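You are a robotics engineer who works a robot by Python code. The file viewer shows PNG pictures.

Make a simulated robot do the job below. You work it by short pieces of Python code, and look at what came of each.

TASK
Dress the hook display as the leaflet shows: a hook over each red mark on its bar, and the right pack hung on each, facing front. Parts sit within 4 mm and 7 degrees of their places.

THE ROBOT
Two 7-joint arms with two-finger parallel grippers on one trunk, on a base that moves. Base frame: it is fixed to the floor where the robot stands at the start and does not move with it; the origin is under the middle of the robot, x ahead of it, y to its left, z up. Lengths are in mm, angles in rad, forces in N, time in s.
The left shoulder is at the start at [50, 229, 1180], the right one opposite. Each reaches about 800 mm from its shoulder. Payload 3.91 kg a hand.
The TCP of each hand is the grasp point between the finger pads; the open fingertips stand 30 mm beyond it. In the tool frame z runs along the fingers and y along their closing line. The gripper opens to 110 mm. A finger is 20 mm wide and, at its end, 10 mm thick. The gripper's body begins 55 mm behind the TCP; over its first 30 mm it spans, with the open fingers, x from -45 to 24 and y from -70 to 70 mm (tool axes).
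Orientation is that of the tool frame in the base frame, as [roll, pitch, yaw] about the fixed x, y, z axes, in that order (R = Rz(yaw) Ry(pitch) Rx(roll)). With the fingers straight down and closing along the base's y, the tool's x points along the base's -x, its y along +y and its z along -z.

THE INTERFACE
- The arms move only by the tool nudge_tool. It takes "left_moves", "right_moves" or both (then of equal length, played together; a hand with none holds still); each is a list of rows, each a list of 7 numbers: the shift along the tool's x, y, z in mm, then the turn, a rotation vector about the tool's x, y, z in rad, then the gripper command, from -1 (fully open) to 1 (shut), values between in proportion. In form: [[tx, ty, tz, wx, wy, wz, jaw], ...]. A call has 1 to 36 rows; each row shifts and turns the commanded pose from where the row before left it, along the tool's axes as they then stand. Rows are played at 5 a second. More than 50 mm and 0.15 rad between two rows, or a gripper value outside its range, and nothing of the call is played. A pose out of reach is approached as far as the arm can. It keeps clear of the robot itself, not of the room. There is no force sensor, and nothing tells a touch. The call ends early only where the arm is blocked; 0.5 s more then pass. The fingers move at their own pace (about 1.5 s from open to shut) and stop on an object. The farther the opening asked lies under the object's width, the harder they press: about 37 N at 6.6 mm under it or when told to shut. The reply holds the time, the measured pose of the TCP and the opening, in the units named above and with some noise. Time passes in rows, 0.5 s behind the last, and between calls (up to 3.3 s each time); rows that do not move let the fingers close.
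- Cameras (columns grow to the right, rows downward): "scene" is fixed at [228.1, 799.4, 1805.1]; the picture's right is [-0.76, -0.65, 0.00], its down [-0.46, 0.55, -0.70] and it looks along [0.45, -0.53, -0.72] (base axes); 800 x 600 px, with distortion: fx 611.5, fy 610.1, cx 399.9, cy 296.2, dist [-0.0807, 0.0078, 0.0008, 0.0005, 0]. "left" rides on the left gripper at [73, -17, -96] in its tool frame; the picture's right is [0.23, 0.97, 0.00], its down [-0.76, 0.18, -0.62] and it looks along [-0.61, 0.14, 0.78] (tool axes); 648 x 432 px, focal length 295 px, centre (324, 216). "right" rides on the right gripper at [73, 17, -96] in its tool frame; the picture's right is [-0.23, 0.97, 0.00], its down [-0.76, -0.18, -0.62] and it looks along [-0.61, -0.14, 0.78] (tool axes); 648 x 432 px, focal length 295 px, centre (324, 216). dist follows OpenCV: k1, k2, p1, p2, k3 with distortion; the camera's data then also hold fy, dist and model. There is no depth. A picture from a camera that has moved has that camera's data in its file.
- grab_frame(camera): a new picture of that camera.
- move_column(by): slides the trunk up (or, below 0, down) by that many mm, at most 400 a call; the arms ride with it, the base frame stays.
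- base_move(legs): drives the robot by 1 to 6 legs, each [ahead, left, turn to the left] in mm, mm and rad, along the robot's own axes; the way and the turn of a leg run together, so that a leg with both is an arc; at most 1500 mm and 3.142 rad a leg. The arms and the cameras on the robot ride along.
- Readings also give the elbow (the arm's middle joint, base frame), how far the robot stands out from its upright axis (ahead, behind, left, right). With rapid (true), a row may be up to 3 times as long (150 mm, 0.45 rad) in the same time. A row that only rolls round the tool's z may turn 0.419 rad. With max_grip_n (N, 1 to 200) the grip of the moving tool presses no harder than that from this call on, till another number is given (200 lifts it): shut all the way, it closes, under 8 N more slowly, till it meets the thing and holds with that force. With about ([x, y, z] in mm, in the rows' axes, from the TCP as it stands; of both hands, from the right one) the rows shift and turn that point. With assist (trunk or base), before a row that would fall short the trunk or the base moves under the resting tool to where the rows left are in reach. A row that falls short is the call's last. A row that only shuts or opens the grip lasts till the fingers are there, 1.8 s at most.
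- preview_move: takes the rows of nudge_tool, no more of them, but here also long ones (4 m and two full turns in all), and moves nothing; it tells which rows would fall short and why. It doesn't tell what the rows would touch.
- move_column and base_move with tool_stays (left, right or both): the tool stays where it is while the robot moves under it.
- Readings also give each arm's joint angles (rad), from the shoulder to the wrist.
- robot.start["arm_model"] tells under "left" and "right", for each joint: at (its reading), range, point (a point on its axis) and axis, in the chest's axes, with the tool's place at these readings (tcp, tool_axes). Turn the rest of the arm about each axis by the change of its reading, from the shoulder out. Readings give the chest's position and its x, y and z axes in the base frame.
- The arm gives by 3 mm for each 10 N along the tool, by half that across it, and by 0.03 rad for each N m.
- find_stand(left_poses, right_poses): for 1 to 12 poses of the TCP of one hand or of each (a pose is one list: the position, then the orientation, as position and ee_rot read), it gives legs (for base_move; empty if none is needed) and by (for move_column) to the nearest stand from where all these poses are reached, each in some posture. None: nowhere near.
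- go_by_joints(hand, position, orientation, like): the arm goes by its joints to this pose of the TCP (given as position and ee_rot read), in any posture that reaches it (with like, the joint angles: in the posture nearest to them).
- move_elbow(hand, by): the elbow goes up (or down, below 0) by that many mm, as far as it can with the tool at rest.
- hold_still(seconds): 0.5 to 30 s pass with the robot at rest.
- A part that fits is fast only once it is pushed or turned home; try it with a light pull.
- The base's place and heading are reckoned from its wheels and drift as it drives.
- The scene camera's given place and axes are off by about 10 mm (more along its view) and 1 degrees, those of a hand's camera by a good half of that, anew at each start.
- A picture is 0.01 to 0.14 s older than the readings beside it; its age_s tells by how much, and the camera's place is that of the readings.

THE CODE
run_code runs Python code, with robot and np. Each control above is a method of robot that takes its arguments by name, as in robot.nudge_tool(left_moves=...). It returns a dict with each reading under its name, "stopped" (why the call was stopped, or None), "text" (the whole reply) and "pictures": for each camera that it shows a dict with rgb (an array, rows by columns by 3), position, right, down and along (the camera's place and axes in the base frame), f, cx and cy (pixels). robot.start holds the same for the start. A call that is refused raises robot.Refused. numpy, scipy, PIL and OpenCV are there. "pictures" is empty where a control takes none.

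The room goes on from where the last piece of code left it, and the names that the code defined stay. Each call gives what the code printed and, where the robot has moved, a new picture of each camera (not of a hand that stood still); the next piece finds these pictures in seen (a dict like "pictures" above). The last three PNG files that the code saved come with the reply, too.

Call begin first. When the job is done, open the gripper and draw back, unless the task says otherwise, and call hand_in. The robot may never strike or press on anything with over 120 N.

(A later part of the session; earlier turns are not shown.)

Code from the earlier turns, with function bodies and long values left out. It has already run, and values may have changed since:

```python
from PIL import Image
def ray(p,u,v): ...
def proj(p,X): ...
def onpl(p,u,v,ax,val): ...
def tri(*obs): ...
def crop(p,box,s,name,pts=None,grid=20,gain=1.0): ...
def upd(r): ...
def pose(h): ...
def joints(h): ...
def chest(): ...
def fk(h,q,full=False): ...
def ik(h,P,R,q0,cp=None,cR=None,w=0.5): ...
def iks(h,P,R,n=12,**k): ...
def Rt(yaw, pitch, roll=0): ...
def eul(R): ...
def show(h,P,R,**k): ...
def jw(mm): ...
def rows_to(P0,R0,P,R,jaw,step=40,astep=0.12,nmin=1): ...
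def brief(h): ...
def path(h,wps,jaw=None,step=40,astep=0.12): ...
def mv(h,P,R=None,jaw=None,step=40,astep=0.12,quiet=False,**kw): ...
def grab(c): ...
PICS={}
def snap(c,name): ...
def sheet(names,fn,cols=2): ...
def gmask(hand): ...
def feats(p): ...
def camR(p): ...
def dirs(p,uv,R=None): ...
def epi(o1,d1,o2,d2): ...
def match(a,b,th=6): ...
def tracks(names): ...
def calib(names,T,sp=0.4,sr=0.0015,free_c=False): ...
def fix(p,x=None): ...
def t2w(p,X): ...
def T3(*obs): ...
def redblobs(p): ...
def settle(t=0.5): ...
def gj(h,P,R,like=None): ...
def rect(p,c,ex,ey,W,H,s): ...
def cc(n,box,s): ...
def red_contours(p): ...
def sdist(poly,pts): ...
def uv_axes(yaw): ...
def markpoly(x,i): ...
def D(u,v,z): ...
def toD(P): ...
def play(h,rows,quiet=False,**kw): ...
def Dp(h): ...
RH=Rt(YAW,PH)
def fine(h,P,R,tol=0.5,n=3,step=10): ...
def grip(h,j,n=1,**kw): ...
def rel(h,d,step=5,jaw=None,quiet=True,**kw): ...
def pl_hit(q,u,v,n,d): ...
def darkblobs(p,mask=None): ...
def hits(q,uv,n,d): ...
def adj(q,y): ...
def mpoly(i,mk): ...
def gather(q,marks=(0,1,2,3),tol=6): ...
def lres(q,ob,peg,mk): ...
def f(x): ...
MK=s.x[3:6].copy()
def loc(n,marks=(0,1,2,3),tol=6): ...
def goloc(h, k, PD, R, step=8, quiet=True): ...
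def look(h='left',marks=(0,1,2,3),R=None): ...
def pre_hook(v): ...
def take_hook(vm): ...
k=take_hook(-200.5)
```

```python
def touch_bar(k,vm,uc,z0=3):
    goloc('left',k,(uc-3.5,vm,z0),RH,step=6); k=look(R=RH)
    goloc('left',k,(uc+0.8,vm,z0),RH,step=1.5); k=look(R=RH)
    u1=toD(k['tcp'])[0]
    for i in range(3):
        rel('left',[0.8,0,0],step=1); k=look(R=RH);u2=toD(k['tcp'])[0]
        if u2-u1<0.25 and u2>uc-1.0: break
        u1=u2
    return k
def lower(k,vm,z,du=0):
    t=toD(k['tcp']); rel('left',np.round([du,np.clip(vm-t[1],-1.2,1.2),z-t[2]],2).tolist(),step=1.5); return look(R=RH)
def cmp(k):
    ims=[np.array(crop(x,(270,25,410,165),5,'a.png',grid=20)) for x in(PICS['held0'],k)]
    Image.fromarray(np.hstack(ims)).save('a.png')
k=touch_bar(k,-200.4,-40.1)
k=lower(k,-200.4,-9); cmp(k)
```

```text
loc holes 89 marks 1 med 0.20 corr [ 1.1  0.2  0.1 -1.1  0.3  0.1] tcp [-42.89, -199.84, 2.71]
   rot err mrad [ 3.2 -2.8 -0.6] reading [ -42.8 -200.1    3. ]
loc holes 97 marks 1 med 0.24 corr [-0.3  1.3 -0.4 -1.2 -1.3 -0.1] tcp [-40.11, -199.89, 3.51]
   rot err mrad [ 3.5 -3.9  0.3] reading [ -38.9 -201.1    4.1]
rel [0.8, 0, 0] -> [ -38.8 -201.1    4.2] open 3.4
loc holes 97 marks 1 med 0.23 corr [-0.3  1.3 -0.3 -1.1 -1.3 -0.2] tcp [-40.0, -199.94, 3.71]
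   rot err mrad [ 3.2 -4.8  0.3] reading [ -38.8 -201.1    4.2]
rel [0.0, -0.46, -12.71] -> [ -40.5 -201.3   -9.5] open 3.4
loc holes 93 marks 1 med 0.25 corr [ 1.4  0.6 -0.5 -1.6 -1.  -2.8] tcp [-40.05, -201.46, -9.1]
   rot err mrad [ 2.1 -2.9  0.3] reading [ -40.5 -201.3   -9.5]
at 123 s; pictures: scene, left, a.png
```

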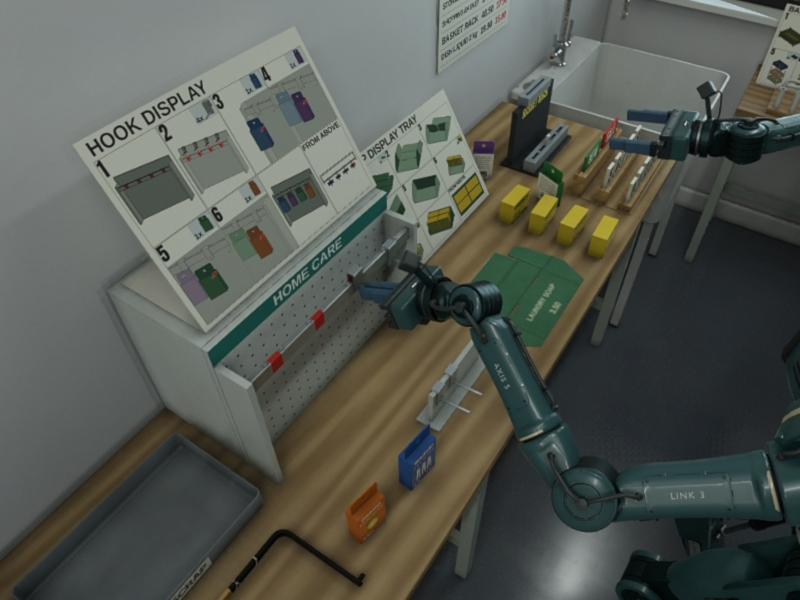

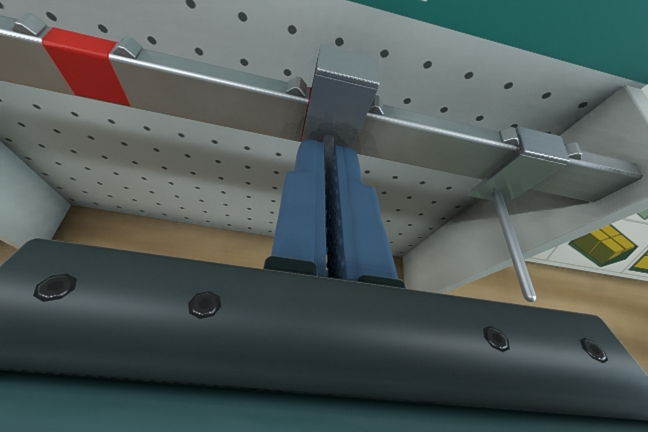

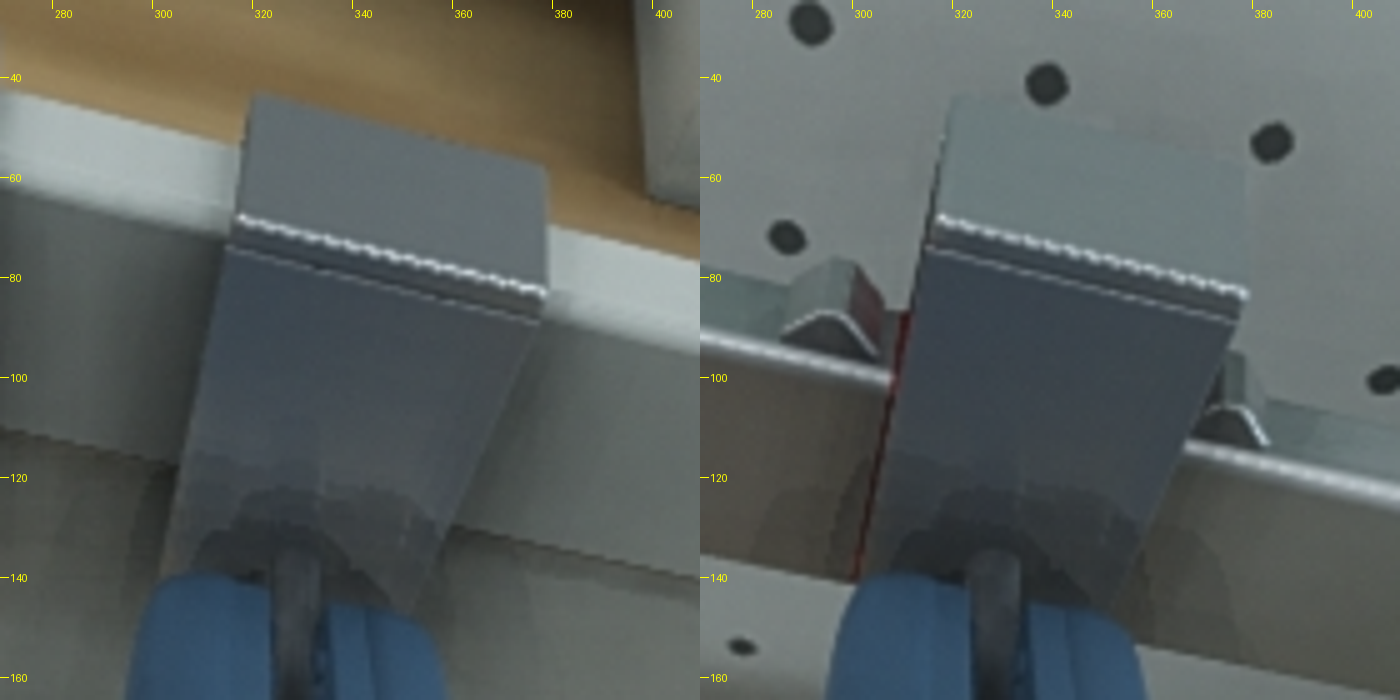

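```python
k=lower(k,-200.5,-18,du=-1.2)
k=lower(k,-200.5,-25.3)
rel('left',[0,0,-0.8],step=1); k=look(R=RH); cmp(k)
```

```text
rel [-1.2, 0.96, -8.9] -> [ -41.1 -202.   -18.8] open 3.4
loc holes 105 marks 1 med 0.35 corr [-0.1  0.8 -0.6 -1.6 -1.2 -1.6] tcp [-40.05, -200.55, -18.31]
   rot err mrad [ 3.5 -3.2 -0.2] reading [ -41.1 -202.   -18.8]
rel [0.0, 0.05, -6.99] -> [ -41.2 -202.6  -23.5] open 3.4
loc holes 106 marks 1 med 0.32 corr [ 0.5  0.4  1.  -2.2  1.3 -1.6] tcp [-39.9, -200.47, -24.26]
   rot err mrad [ 2.8 -3.2 -0.5] reading [ -41.2 -202.6  -23.5]
rel [0, 0, -0.8] -> [ -41.2 -202.6  -23.5] open 3.4
loc holes 106 marks 1 med 0.31 corr [ 0.5  0.4  0.9 -2.5  0.6 -1.5] tcp [-39.9, -200.5, -24.38]
   rot err mrad [ 2.6 -1.  -0.9] reading [ -41.2 -202.6  -23.5]
at 127 s; pictures: scene, left, a.png
```

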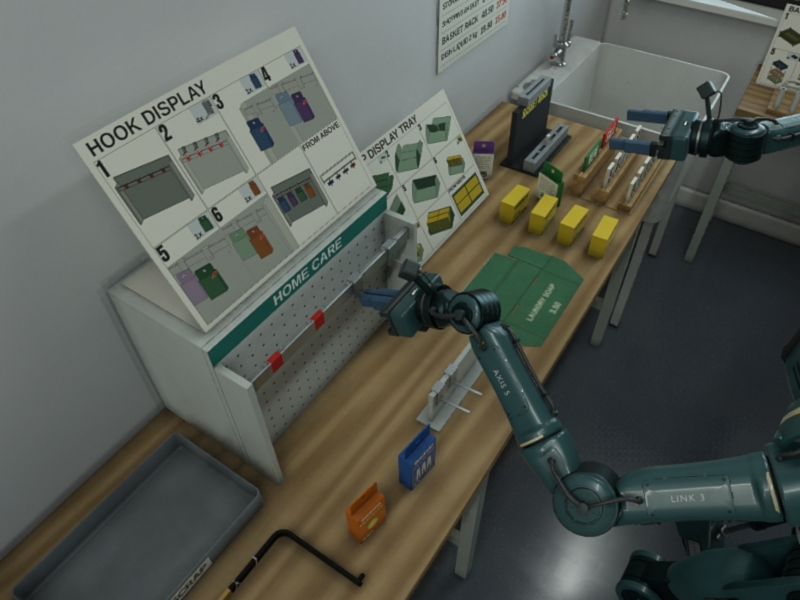

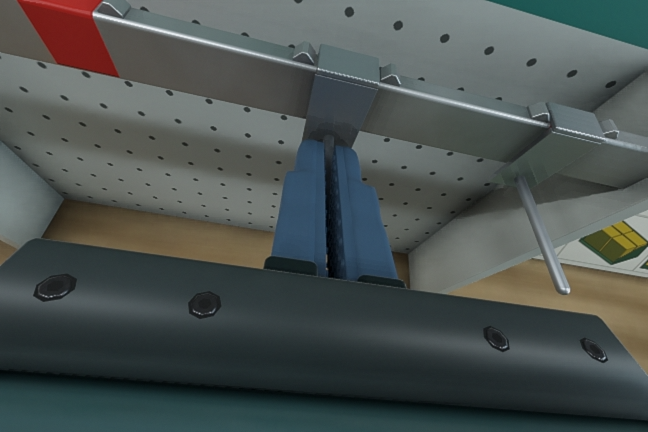

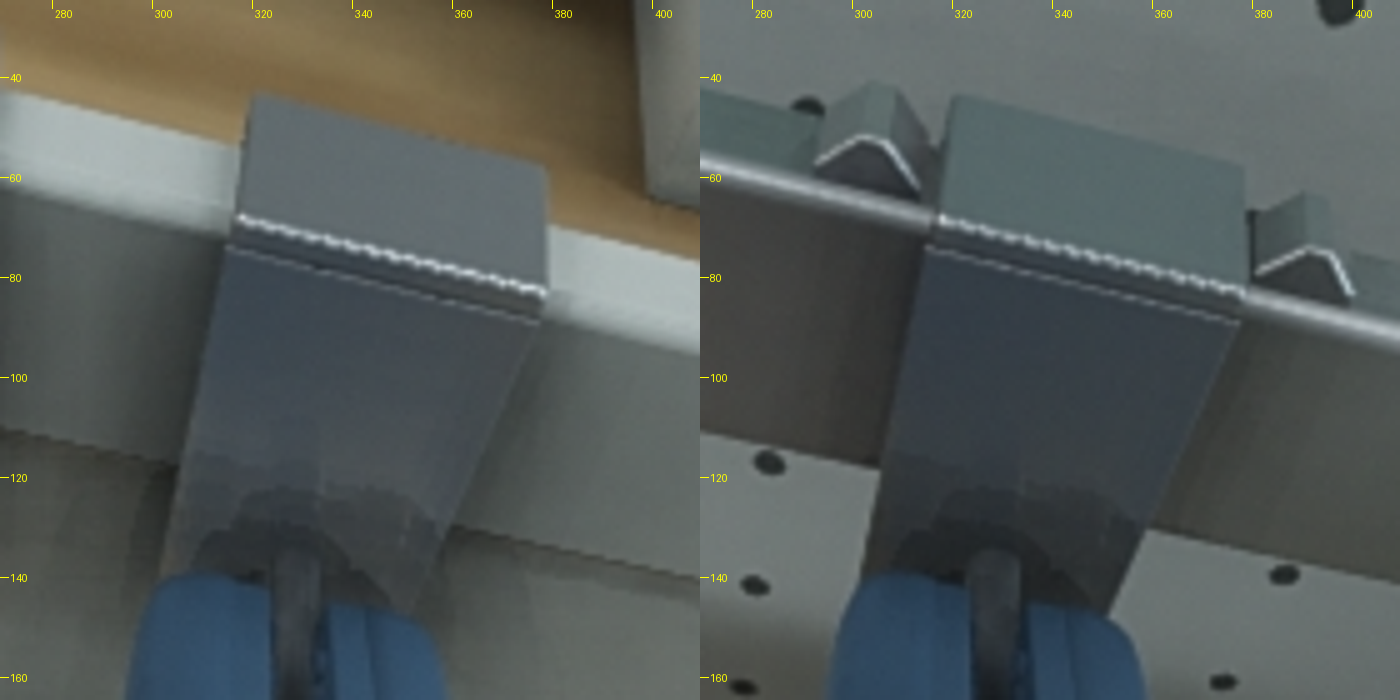

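```python
def release_hook():
    rel('left',[-0.6,0,0.8],step=1)
    play('left',[[0,0,0,0,0,0,jw(w)] for w in (3,6,10,16,22,22)],quiet=True)
    rel('left',[-75,0,20],step=10); return look(R=RH)
k=release_hook(); crop(k,(200,0,640,220),3,'b.png')
pre_hook(-247.3)
```

```text
rel [-0.6, 0, 0.8] -> [ -41.3 -202.6  -23.6] open 3.4
rel [-75, 0, 20] -> [-116.5 -202.    -3.7] open 22.0
loc holes 106 marks 0 med 0.09 corr [ 0.2  0.4 -0.4 -1.8 -2.5 -0.8] tcp [-116.31, -201.2, -5.37]
   rot err mrad [ 2.5 -0.4 -1.4] reading [-116.5 -202.    -3.7]
t 133.6 left P [527.7 241.  967.1] z [0.921, 0.105, -0.375] y [0.113, -0.994, 0.001] open 22.0 q [0.32, 0.68, -0.56, 2.12, -0.14, -1.16, -2.18] elb [142.7, 418.0, 950.4] chest [0.3, 0.9, 1180.4]
[-206.  -246.6 -210.1]
at 136 s; pictures: scene, left, b.png, a.png
```

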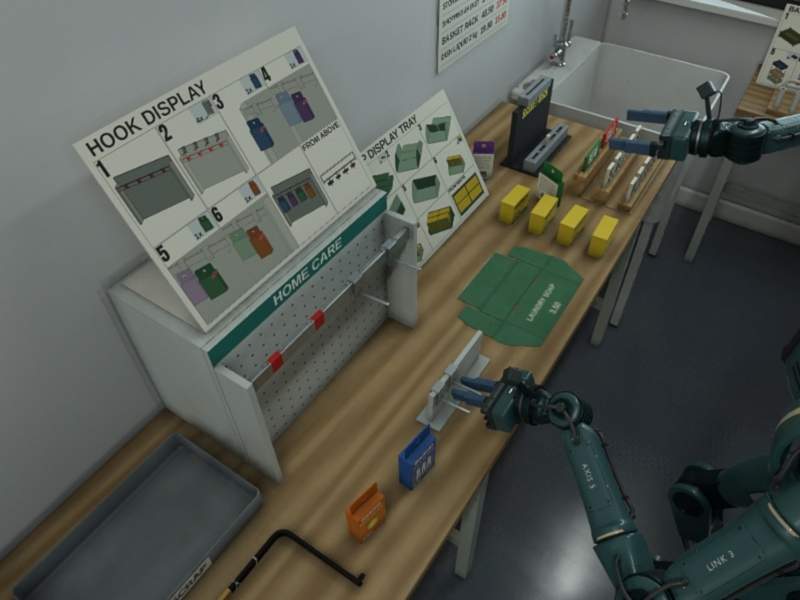

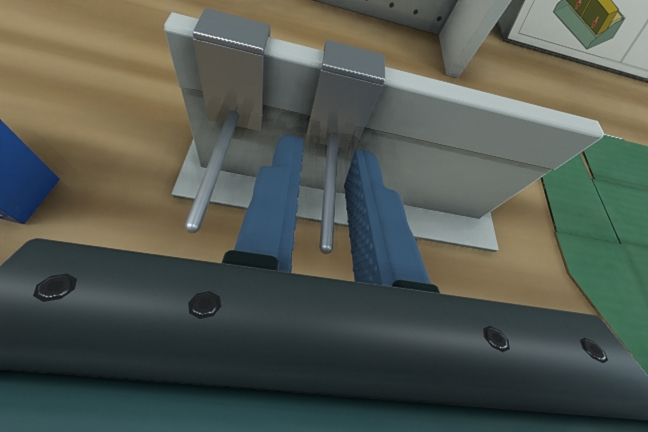

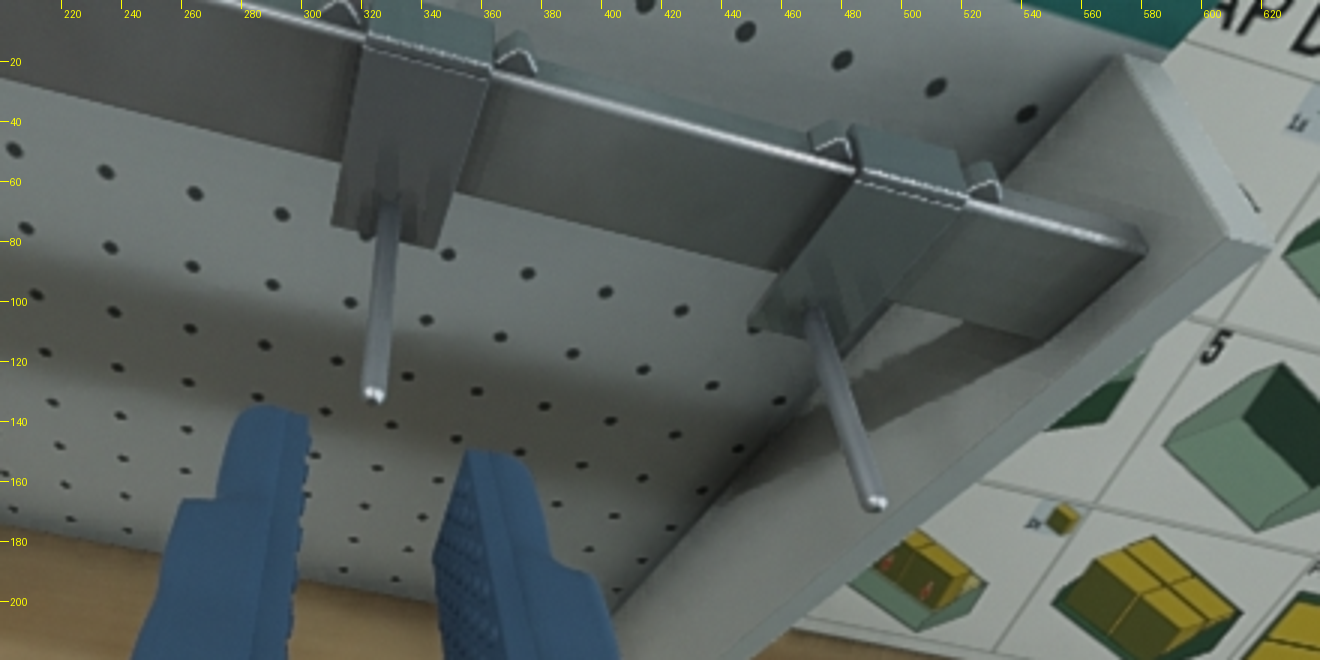

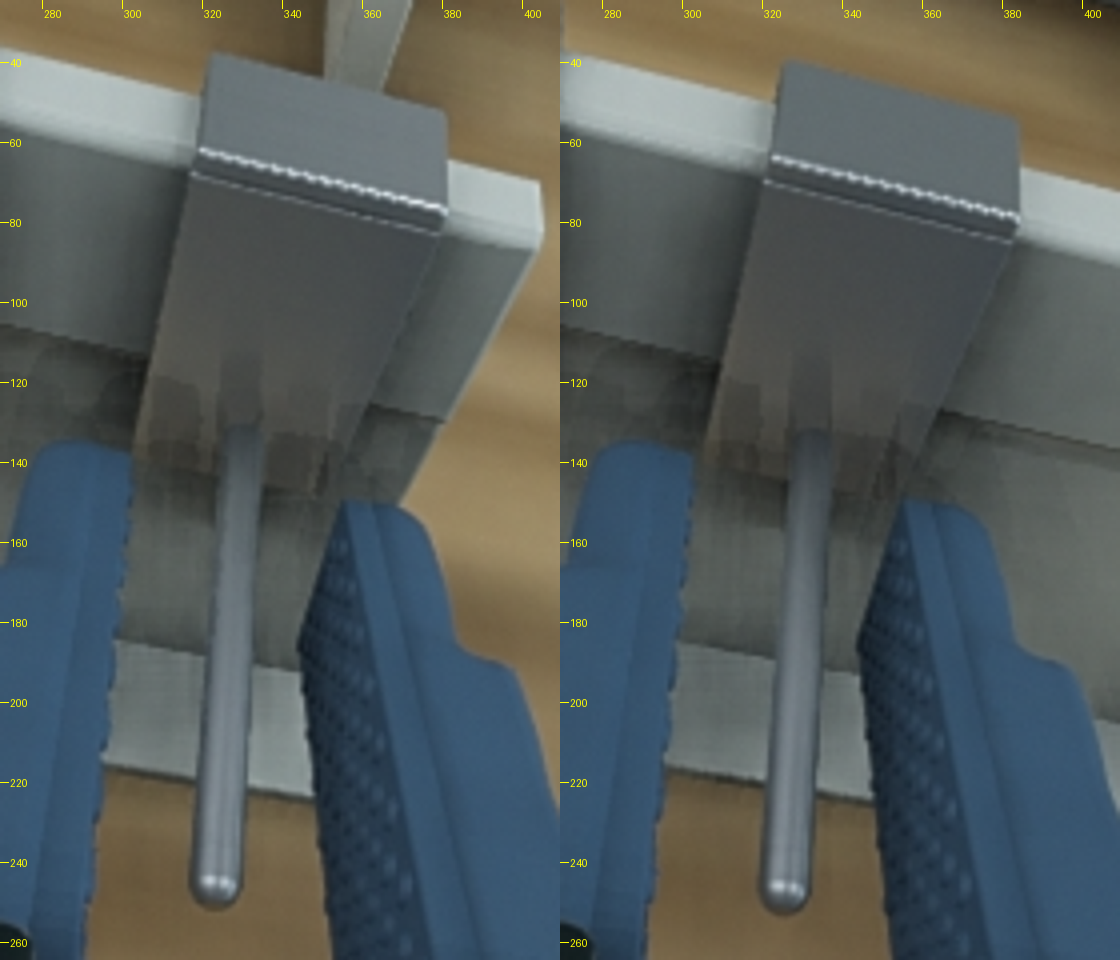

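```python
rel('left',[0,-1.2,0],step=1)
k=take_hook(-100.5)
k=touch_bar(k,-100.4,-40.5)
```

```text
rel [0, -1.2, 0] -> [-206.4 -248.1 -210.2] open 22.0
rel [0, 0, 10] -> [-206.6 -249.4 -200.9] open 3.3
rel [0, 0, 40] -> [-207.  -247.9 -161. ] open 3.3
t 146.3 left P [ 687.4  406.  1122.1] z [0.921, 0.115, -0.373] y [0.124, -0.992, 0.001] open 3.3 q [0.94, 0.76, -0.46, 1.42, 0.54, -0.95, -2.73] elb [248.1, 434.8, 1058.2] chest [1.0, -0.7, 1180.4]
loc holes 106 marks 1 med 0.21 corr [ 0.2 -0.2 -0.8 -1.4 -1.4 -1.8] tcp [-66.51, -99.09, 2.73]
   rot err mrad [ 1.7  5.2 -3.4] reading [ -66.8 -101.7    3.2]
loc holes 97 marks 1 med 0.28 corr [ 1.3  1.9 -0.7 -2.4 -0.5 -3.1] tcp [-43.26, -100.34, 2.89]
   rot err mrad [ 2.2 -8.2 -1.9] reading [ -43.7 -100.8    3.6]
loc holes 98 marks 1 med 0.27 corr [ 0.1  1.8 -0.6 -2.6 -0.8 -2.7] tcp [-41.28, -99.74, 3.24]
   rot err mrad [-2.7 -2.1  6.2] reading [ -39.9 -100.8    3.3]
rel [0.8, 0, 0] -> [ -39.9 -100.8    3.3] open 3.3
loc holes 96 marks 1 med 0.26 corr [-0.1  1.8 -0.6 -2.5 -1.3 -2.3] tcp [-41.26, -99.74, 3.28]
   rot err mrad [-2.9 -2.6  6.3] reading [ -39.9 -100.8    3.3]
at 149 s; pictures: scene, left, a.png
```

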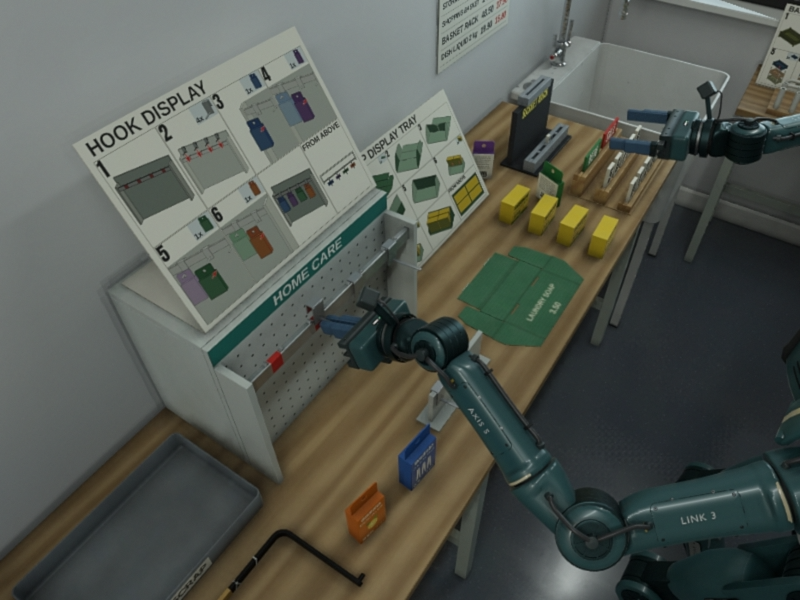

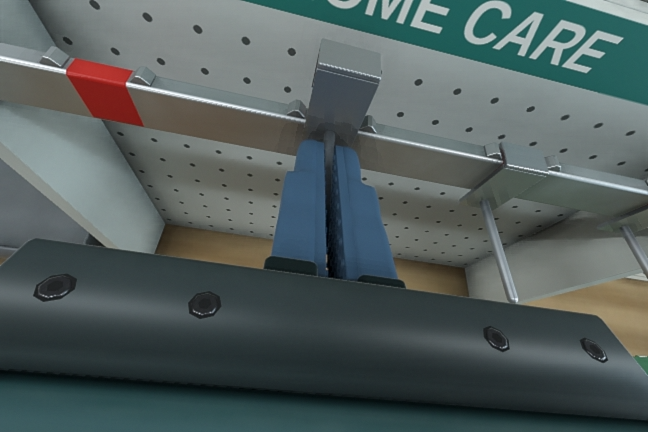

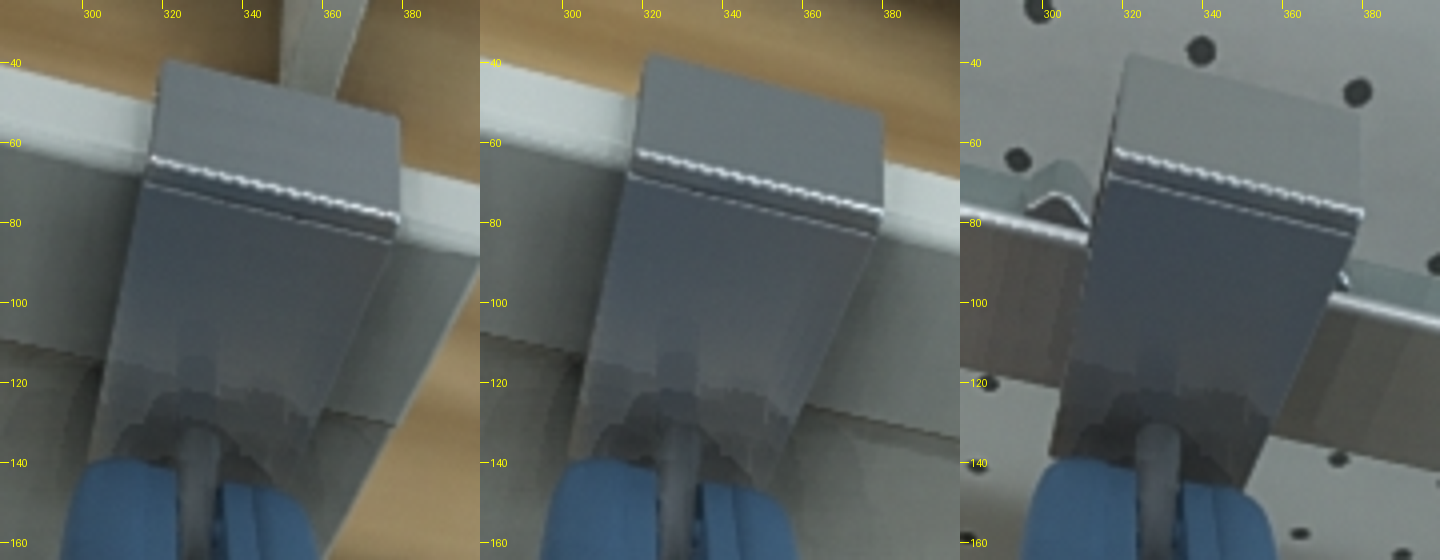

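```python
def seat(k,vm,zs):
    k=lower(k,vm,-10)
    if toD(k['tcp'])[2]>-8.0: print('CAUGHT?'); cmp(k); return k
    k=lower(k,vm,-19,du=-1.2)
    k=lower(k,vm,zs-0.7)
    rel('left',[0,0,-0.8],step=1); k=look(R=RH); cmp(k); return k
k=seat(k,-100.3,-26.0)
```

```text
rel [0.0, -0.56, -13.28] -> [ -41.8 -100.9   -6.7] open 3.3
loc holes 94 marks 1 med 0.32 corr [ 0.5  0.4  0.7 -2.  -1.2 -2.7] tcp [-41.24, -100.51, -7.11]
   rot err mrad [-3.3  2.6  6. ] reading [ -41.8 -100.9   -6.7]
CAUGHT?
at 151 s; pictures: scene, left, a.png
```

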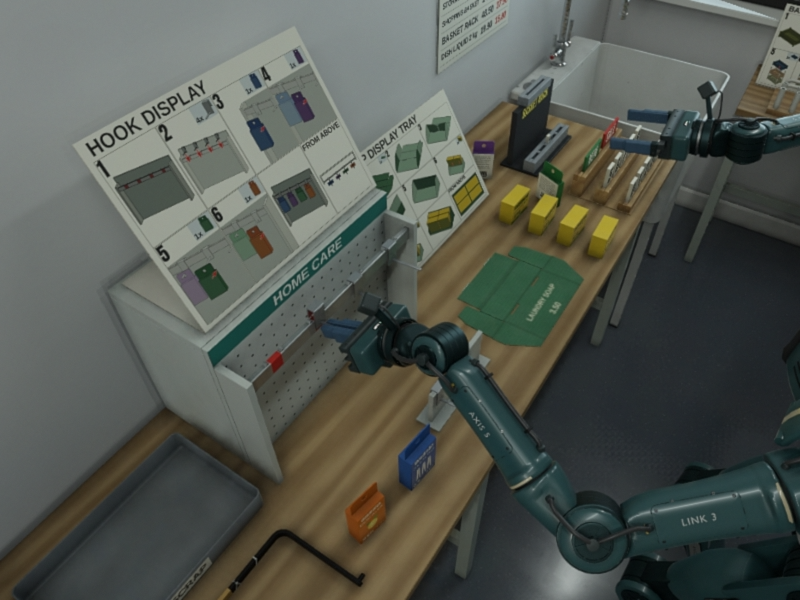

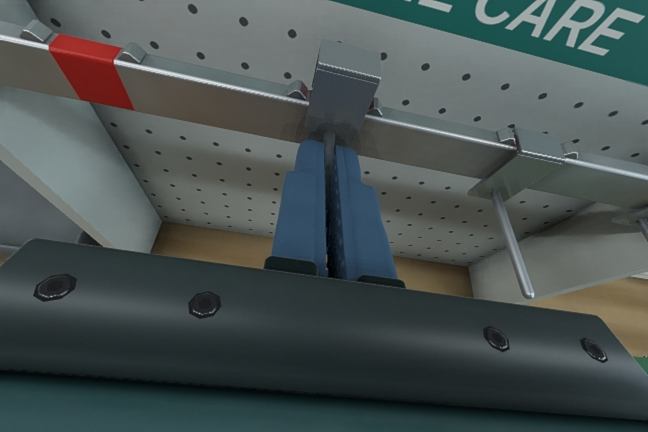

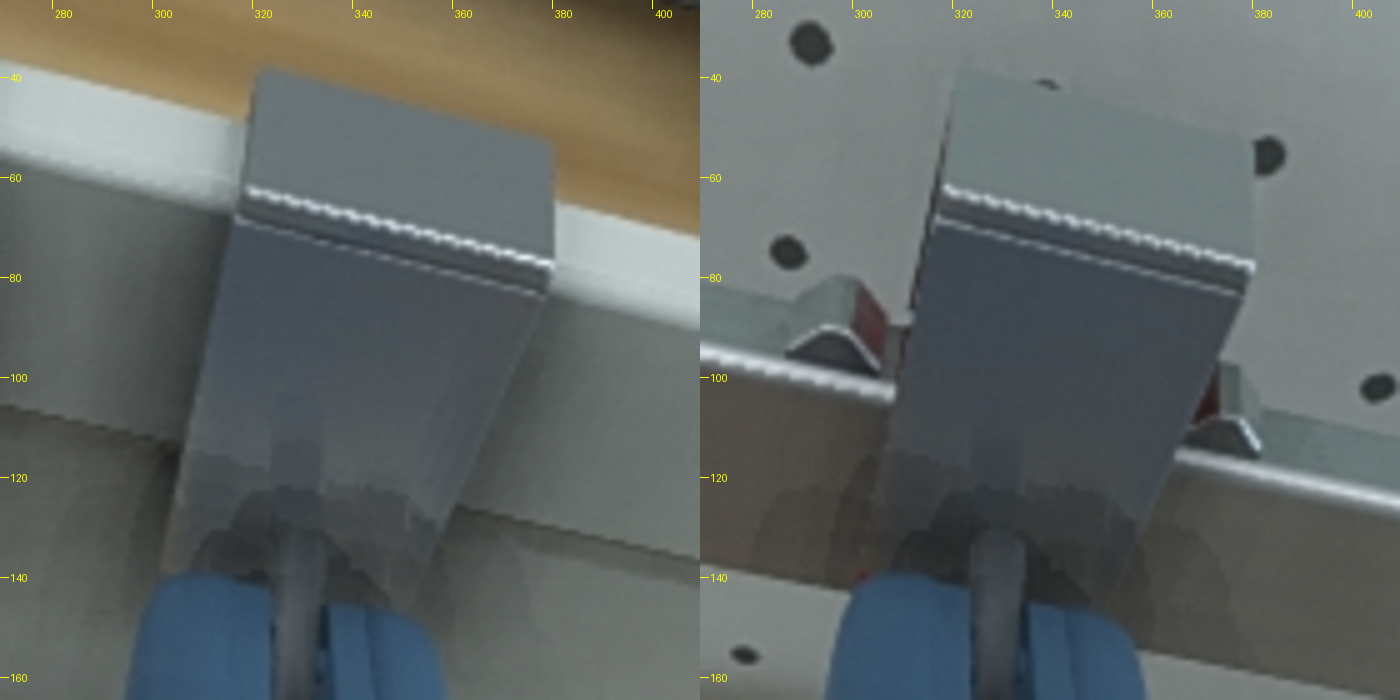

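```python
rel('left',[0,0,-2],step=1); k=look(R=RH); cmp(k)
```

```text
rel [0, 0, -2] -> [ -40.9 -102.3   -8.7] open 3.3
loc holes 94 marks 1 med 0.30 corr [ 0.1  0.7 -0.5 -2.6  0.2 -2.4] tcp [-41.26, -100.86, -9.62]
   rot err mrad [-3.   2.7  6.3] reading [ -40.9 -102.3   -8.7]
at 152 s; pictures: scene, a.png
```

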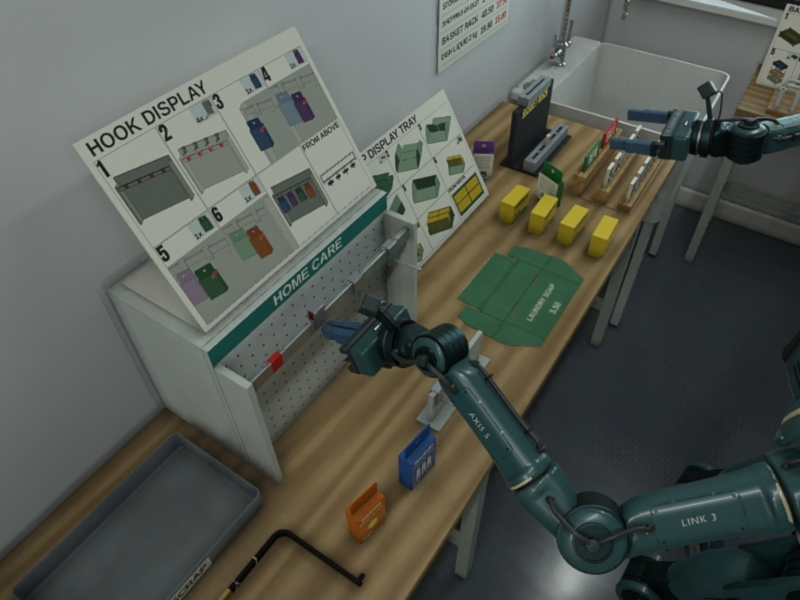

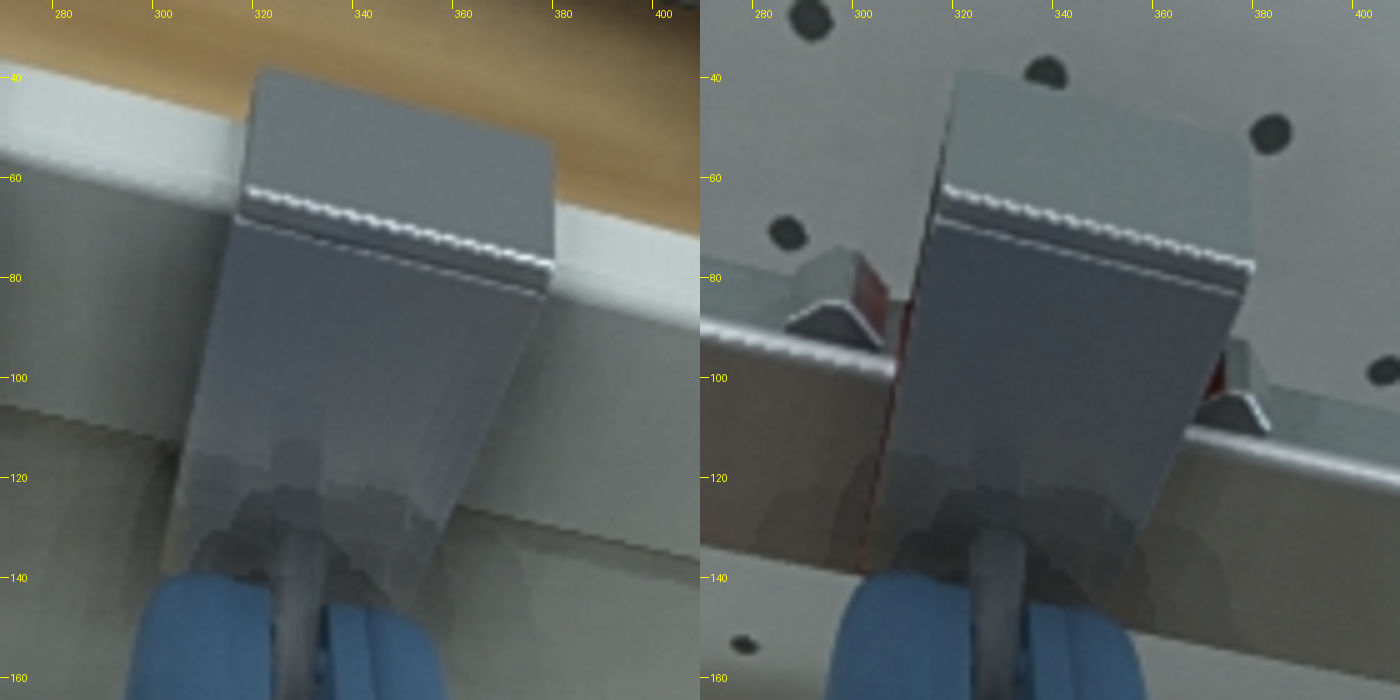

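```python
k=lower(k,-100.3,-18,du=-1.8)
k=lower(k,-100.3,-26.7)
rel('left',[0,0,-0.8],step=1); k=look(R=RH); cmp(k)
```

```text
rel [-1.8, 0.56, -8.38] -> [ -41.2 -101.   -19.8] open 3.3
loc holes 109 marks 1 med 0.42 corr [-0.7  1.9 -0.6 -2.3 -0.5 -2.7] tcp [-41.18, -99.98, -19.27]
   rot err mrad [-3.4 -0.1  6.7] reading [ -41.2 -101.   -19.8]
rel [0.0, -0.32, -7.43] -> [ -41.8 -100.5  -25.8] open 3.3
loc holes 110 marks 0 med 0.20 corr [ 0.7  0.2  0.7 -1.5  0.1 -1.9] tcp [-41.24, -100.55, -25.81]
   rot err mrad [-3.2  3.   6. ] reading [ -41.8 -100.5  -25.8]
rel [0, 0, -0.8] -> [ -41.8 -100.7  -26.1] open 3.3
loc holes 107 marks 0 med 0.19 corr [ 1.1  0.8  0.  -1.1 -0.  -0.3] tcp [-41.2, -100.78, -26.1]
   rot err mrad [-2.9  7.7  3.6] reading [ -41.8 -100.7  -26.1]
at 155 s; pictures: scene, left, a.png
```

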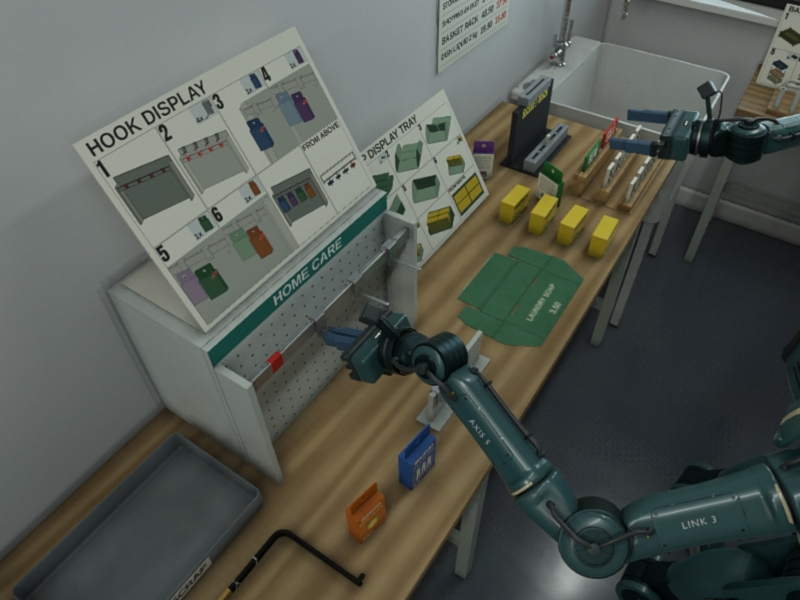

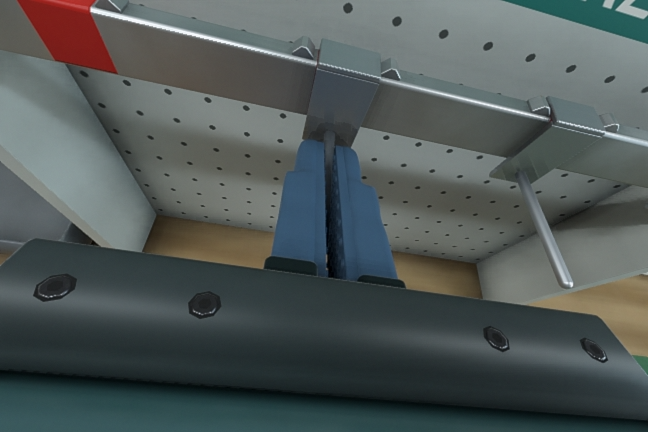

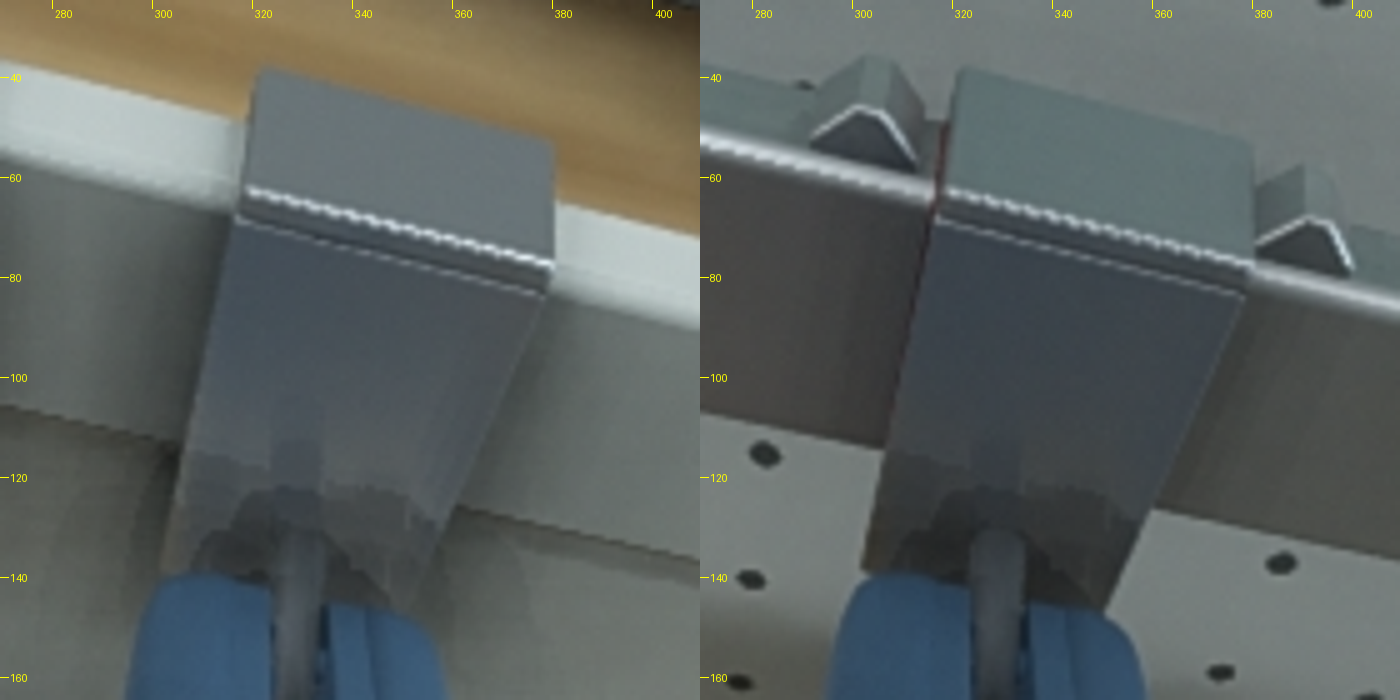

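```python
k=release_hook(); crop(k,(200,0,640,220),3,'b.png')
pre_hook(-202.8)
```

```text
rel [-0.6, 0, 0.8] -> [ -41.8 -100.8  -26.1] open 3.3
rel [-75, 0, 20] -> [-116.1 -101.9   -7.5] open 22.3
loc holes 108 marks 0 med 0.13 corr [ 0.2  1.2 -0.4 -2.3 -0.6 -1.2] tcp [-115.95, -100.89, -7.94]
   rot err mrad [-4.8  4.8  0.7] reading [-116.1 -101.9   -7.5]
t 161.7 left P [523.6 285.2 969.6] z [0.922, 0.107, -0.372] y [0.115, -0.993, -0.001] open 22.3 q [0.24, 0.82, -0.46, 2.13, -0.05, -1.06, -2.16] elb [122.0, 450.5, 974.9] chest [0.6, -0.1, 1178.3]
[-206.  -204.1 -211.2]
at 165 s; pictures: scene, left, b.png, a.png
```

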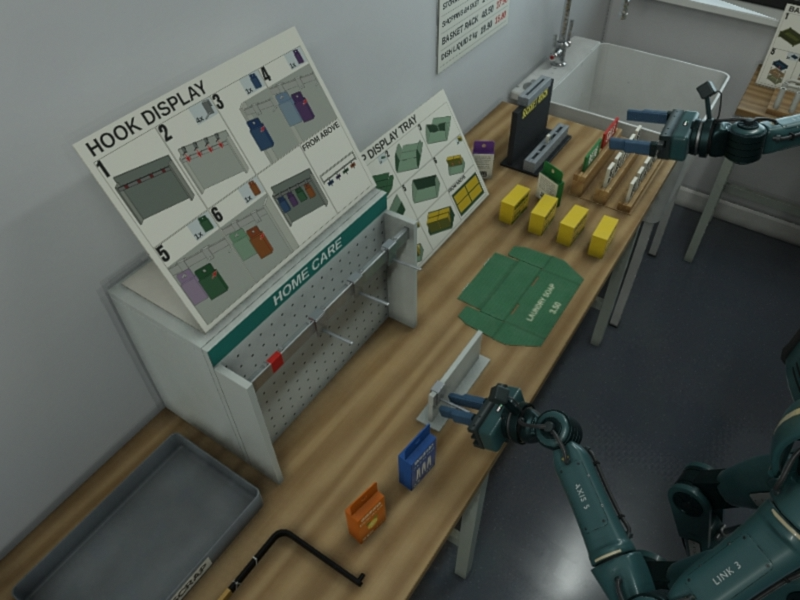

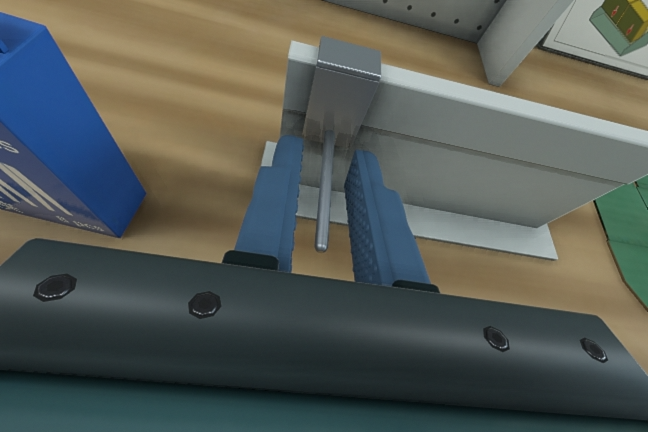

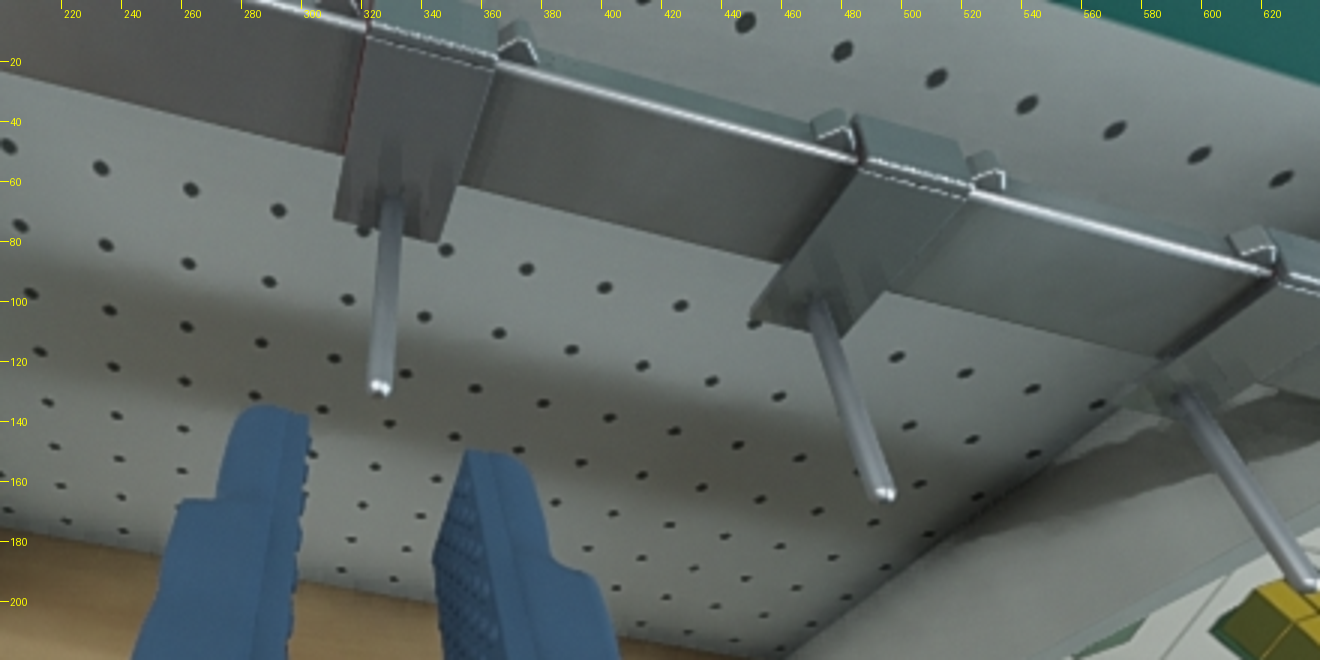

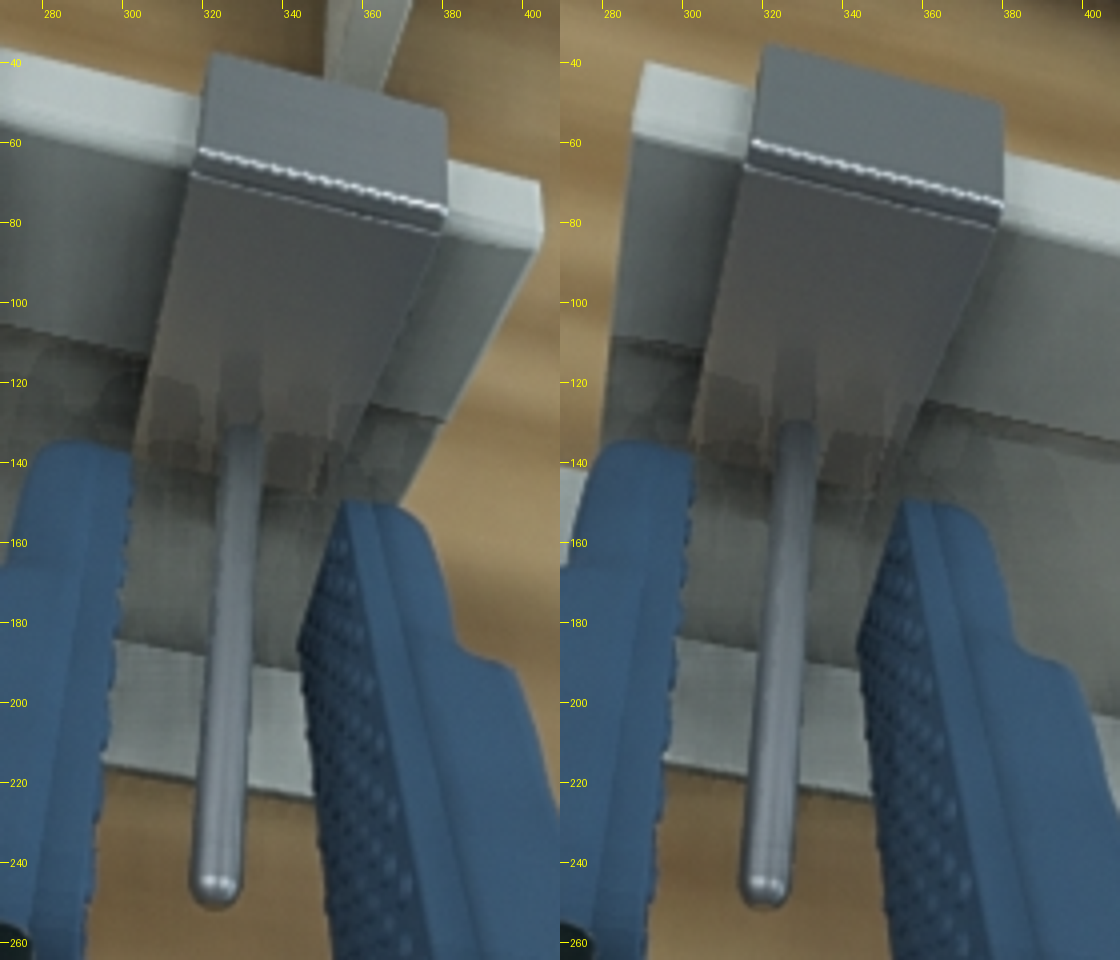

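```python
rel('left',[0,0.5,0.5],step=1)
k=take_hook(-0.3)
```

```text
rel [0, 0.5, 0.5] -> [-206.1 -202.4 -209.9] open 22.3
rel [0, 0, 10] -> [-204.8 -203.7 -201.2] open 3.5
rel [0, 0, 40] -> [-205.8 -203.5 -161.3] open 3.5
t 175.0 left P [ 675.9  506.2 1123.4] z [0.922, 0.112, -0.37] y [0.121, -0.993, 0.0] open 3.5 q [0.98, 0.93, -0.5, 1.25, 0.85, -0.78, -2.96] elb [218.7, 473.8, 1086.3] chest [-0.4, 1.0, 1179.2]
loc holes 102 marks 0 med 0.15 corr [-0.9  1.4  0.1 -4.1 -0.5 -2.2] tcp [-66.18, -0.06, 4.53]
   rot err mrad [-1.6  7.2 -2. ] reading [-66.2  -0.8   4.5]
at 175 s; pictures: scene, left, a.png
```

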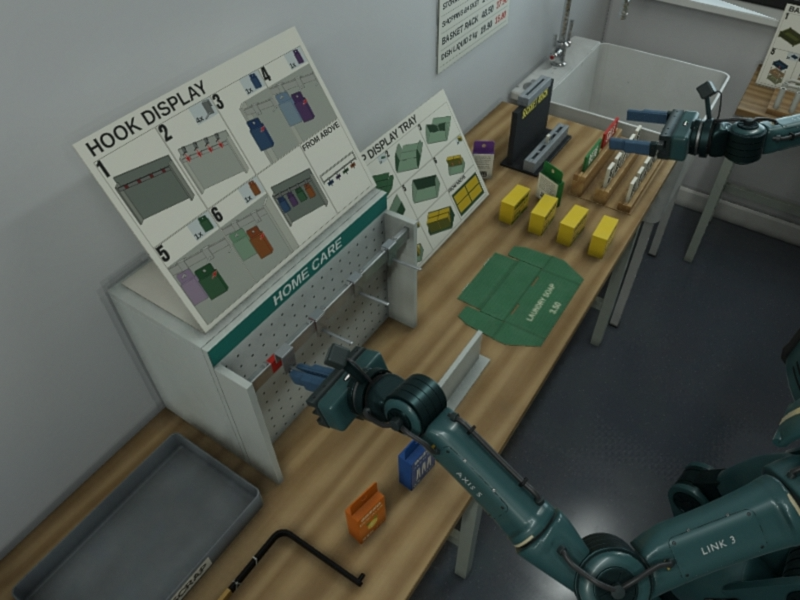

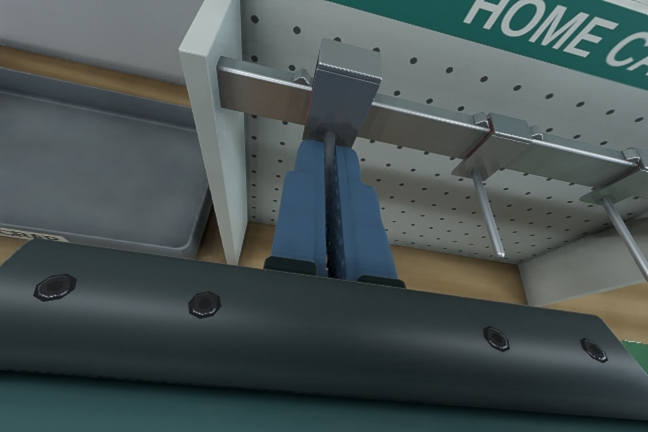

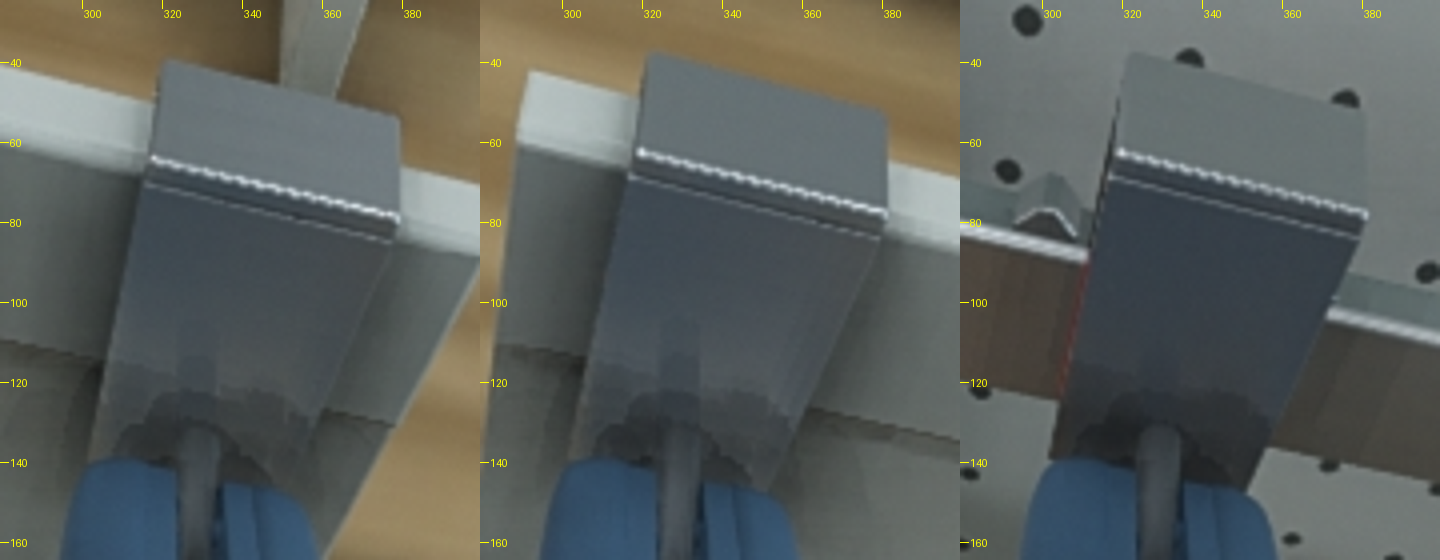

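```python
r=upd(robot.move_elbow(hand='left',by=70)); brief('left'); k=look(R=RH)
```

```text
t 176.6 left P [ 675.9  506.  1123.7] z [0.923, 0.111, -0.369] y [0.12, -0.993, 0.002] open 3.5 q [1.32, 1.1, -1.16, 1.25, 1.0, -0.56, -2.7] elb [201.9, 499.1, 1156.3] chest [1.1, 0.3, 1187.9]
loc holes 102 marks 0 med 0.20 corr [-0.6  1.3  1.  -4.3 -1.9 -2.3] tcp [-65.82, -0.37, 5.76]
   rot err mrad [-1.5  8.1 -3.5] reading [-66.2  -1.    4.8]
at 177 s; pictures: scene
```

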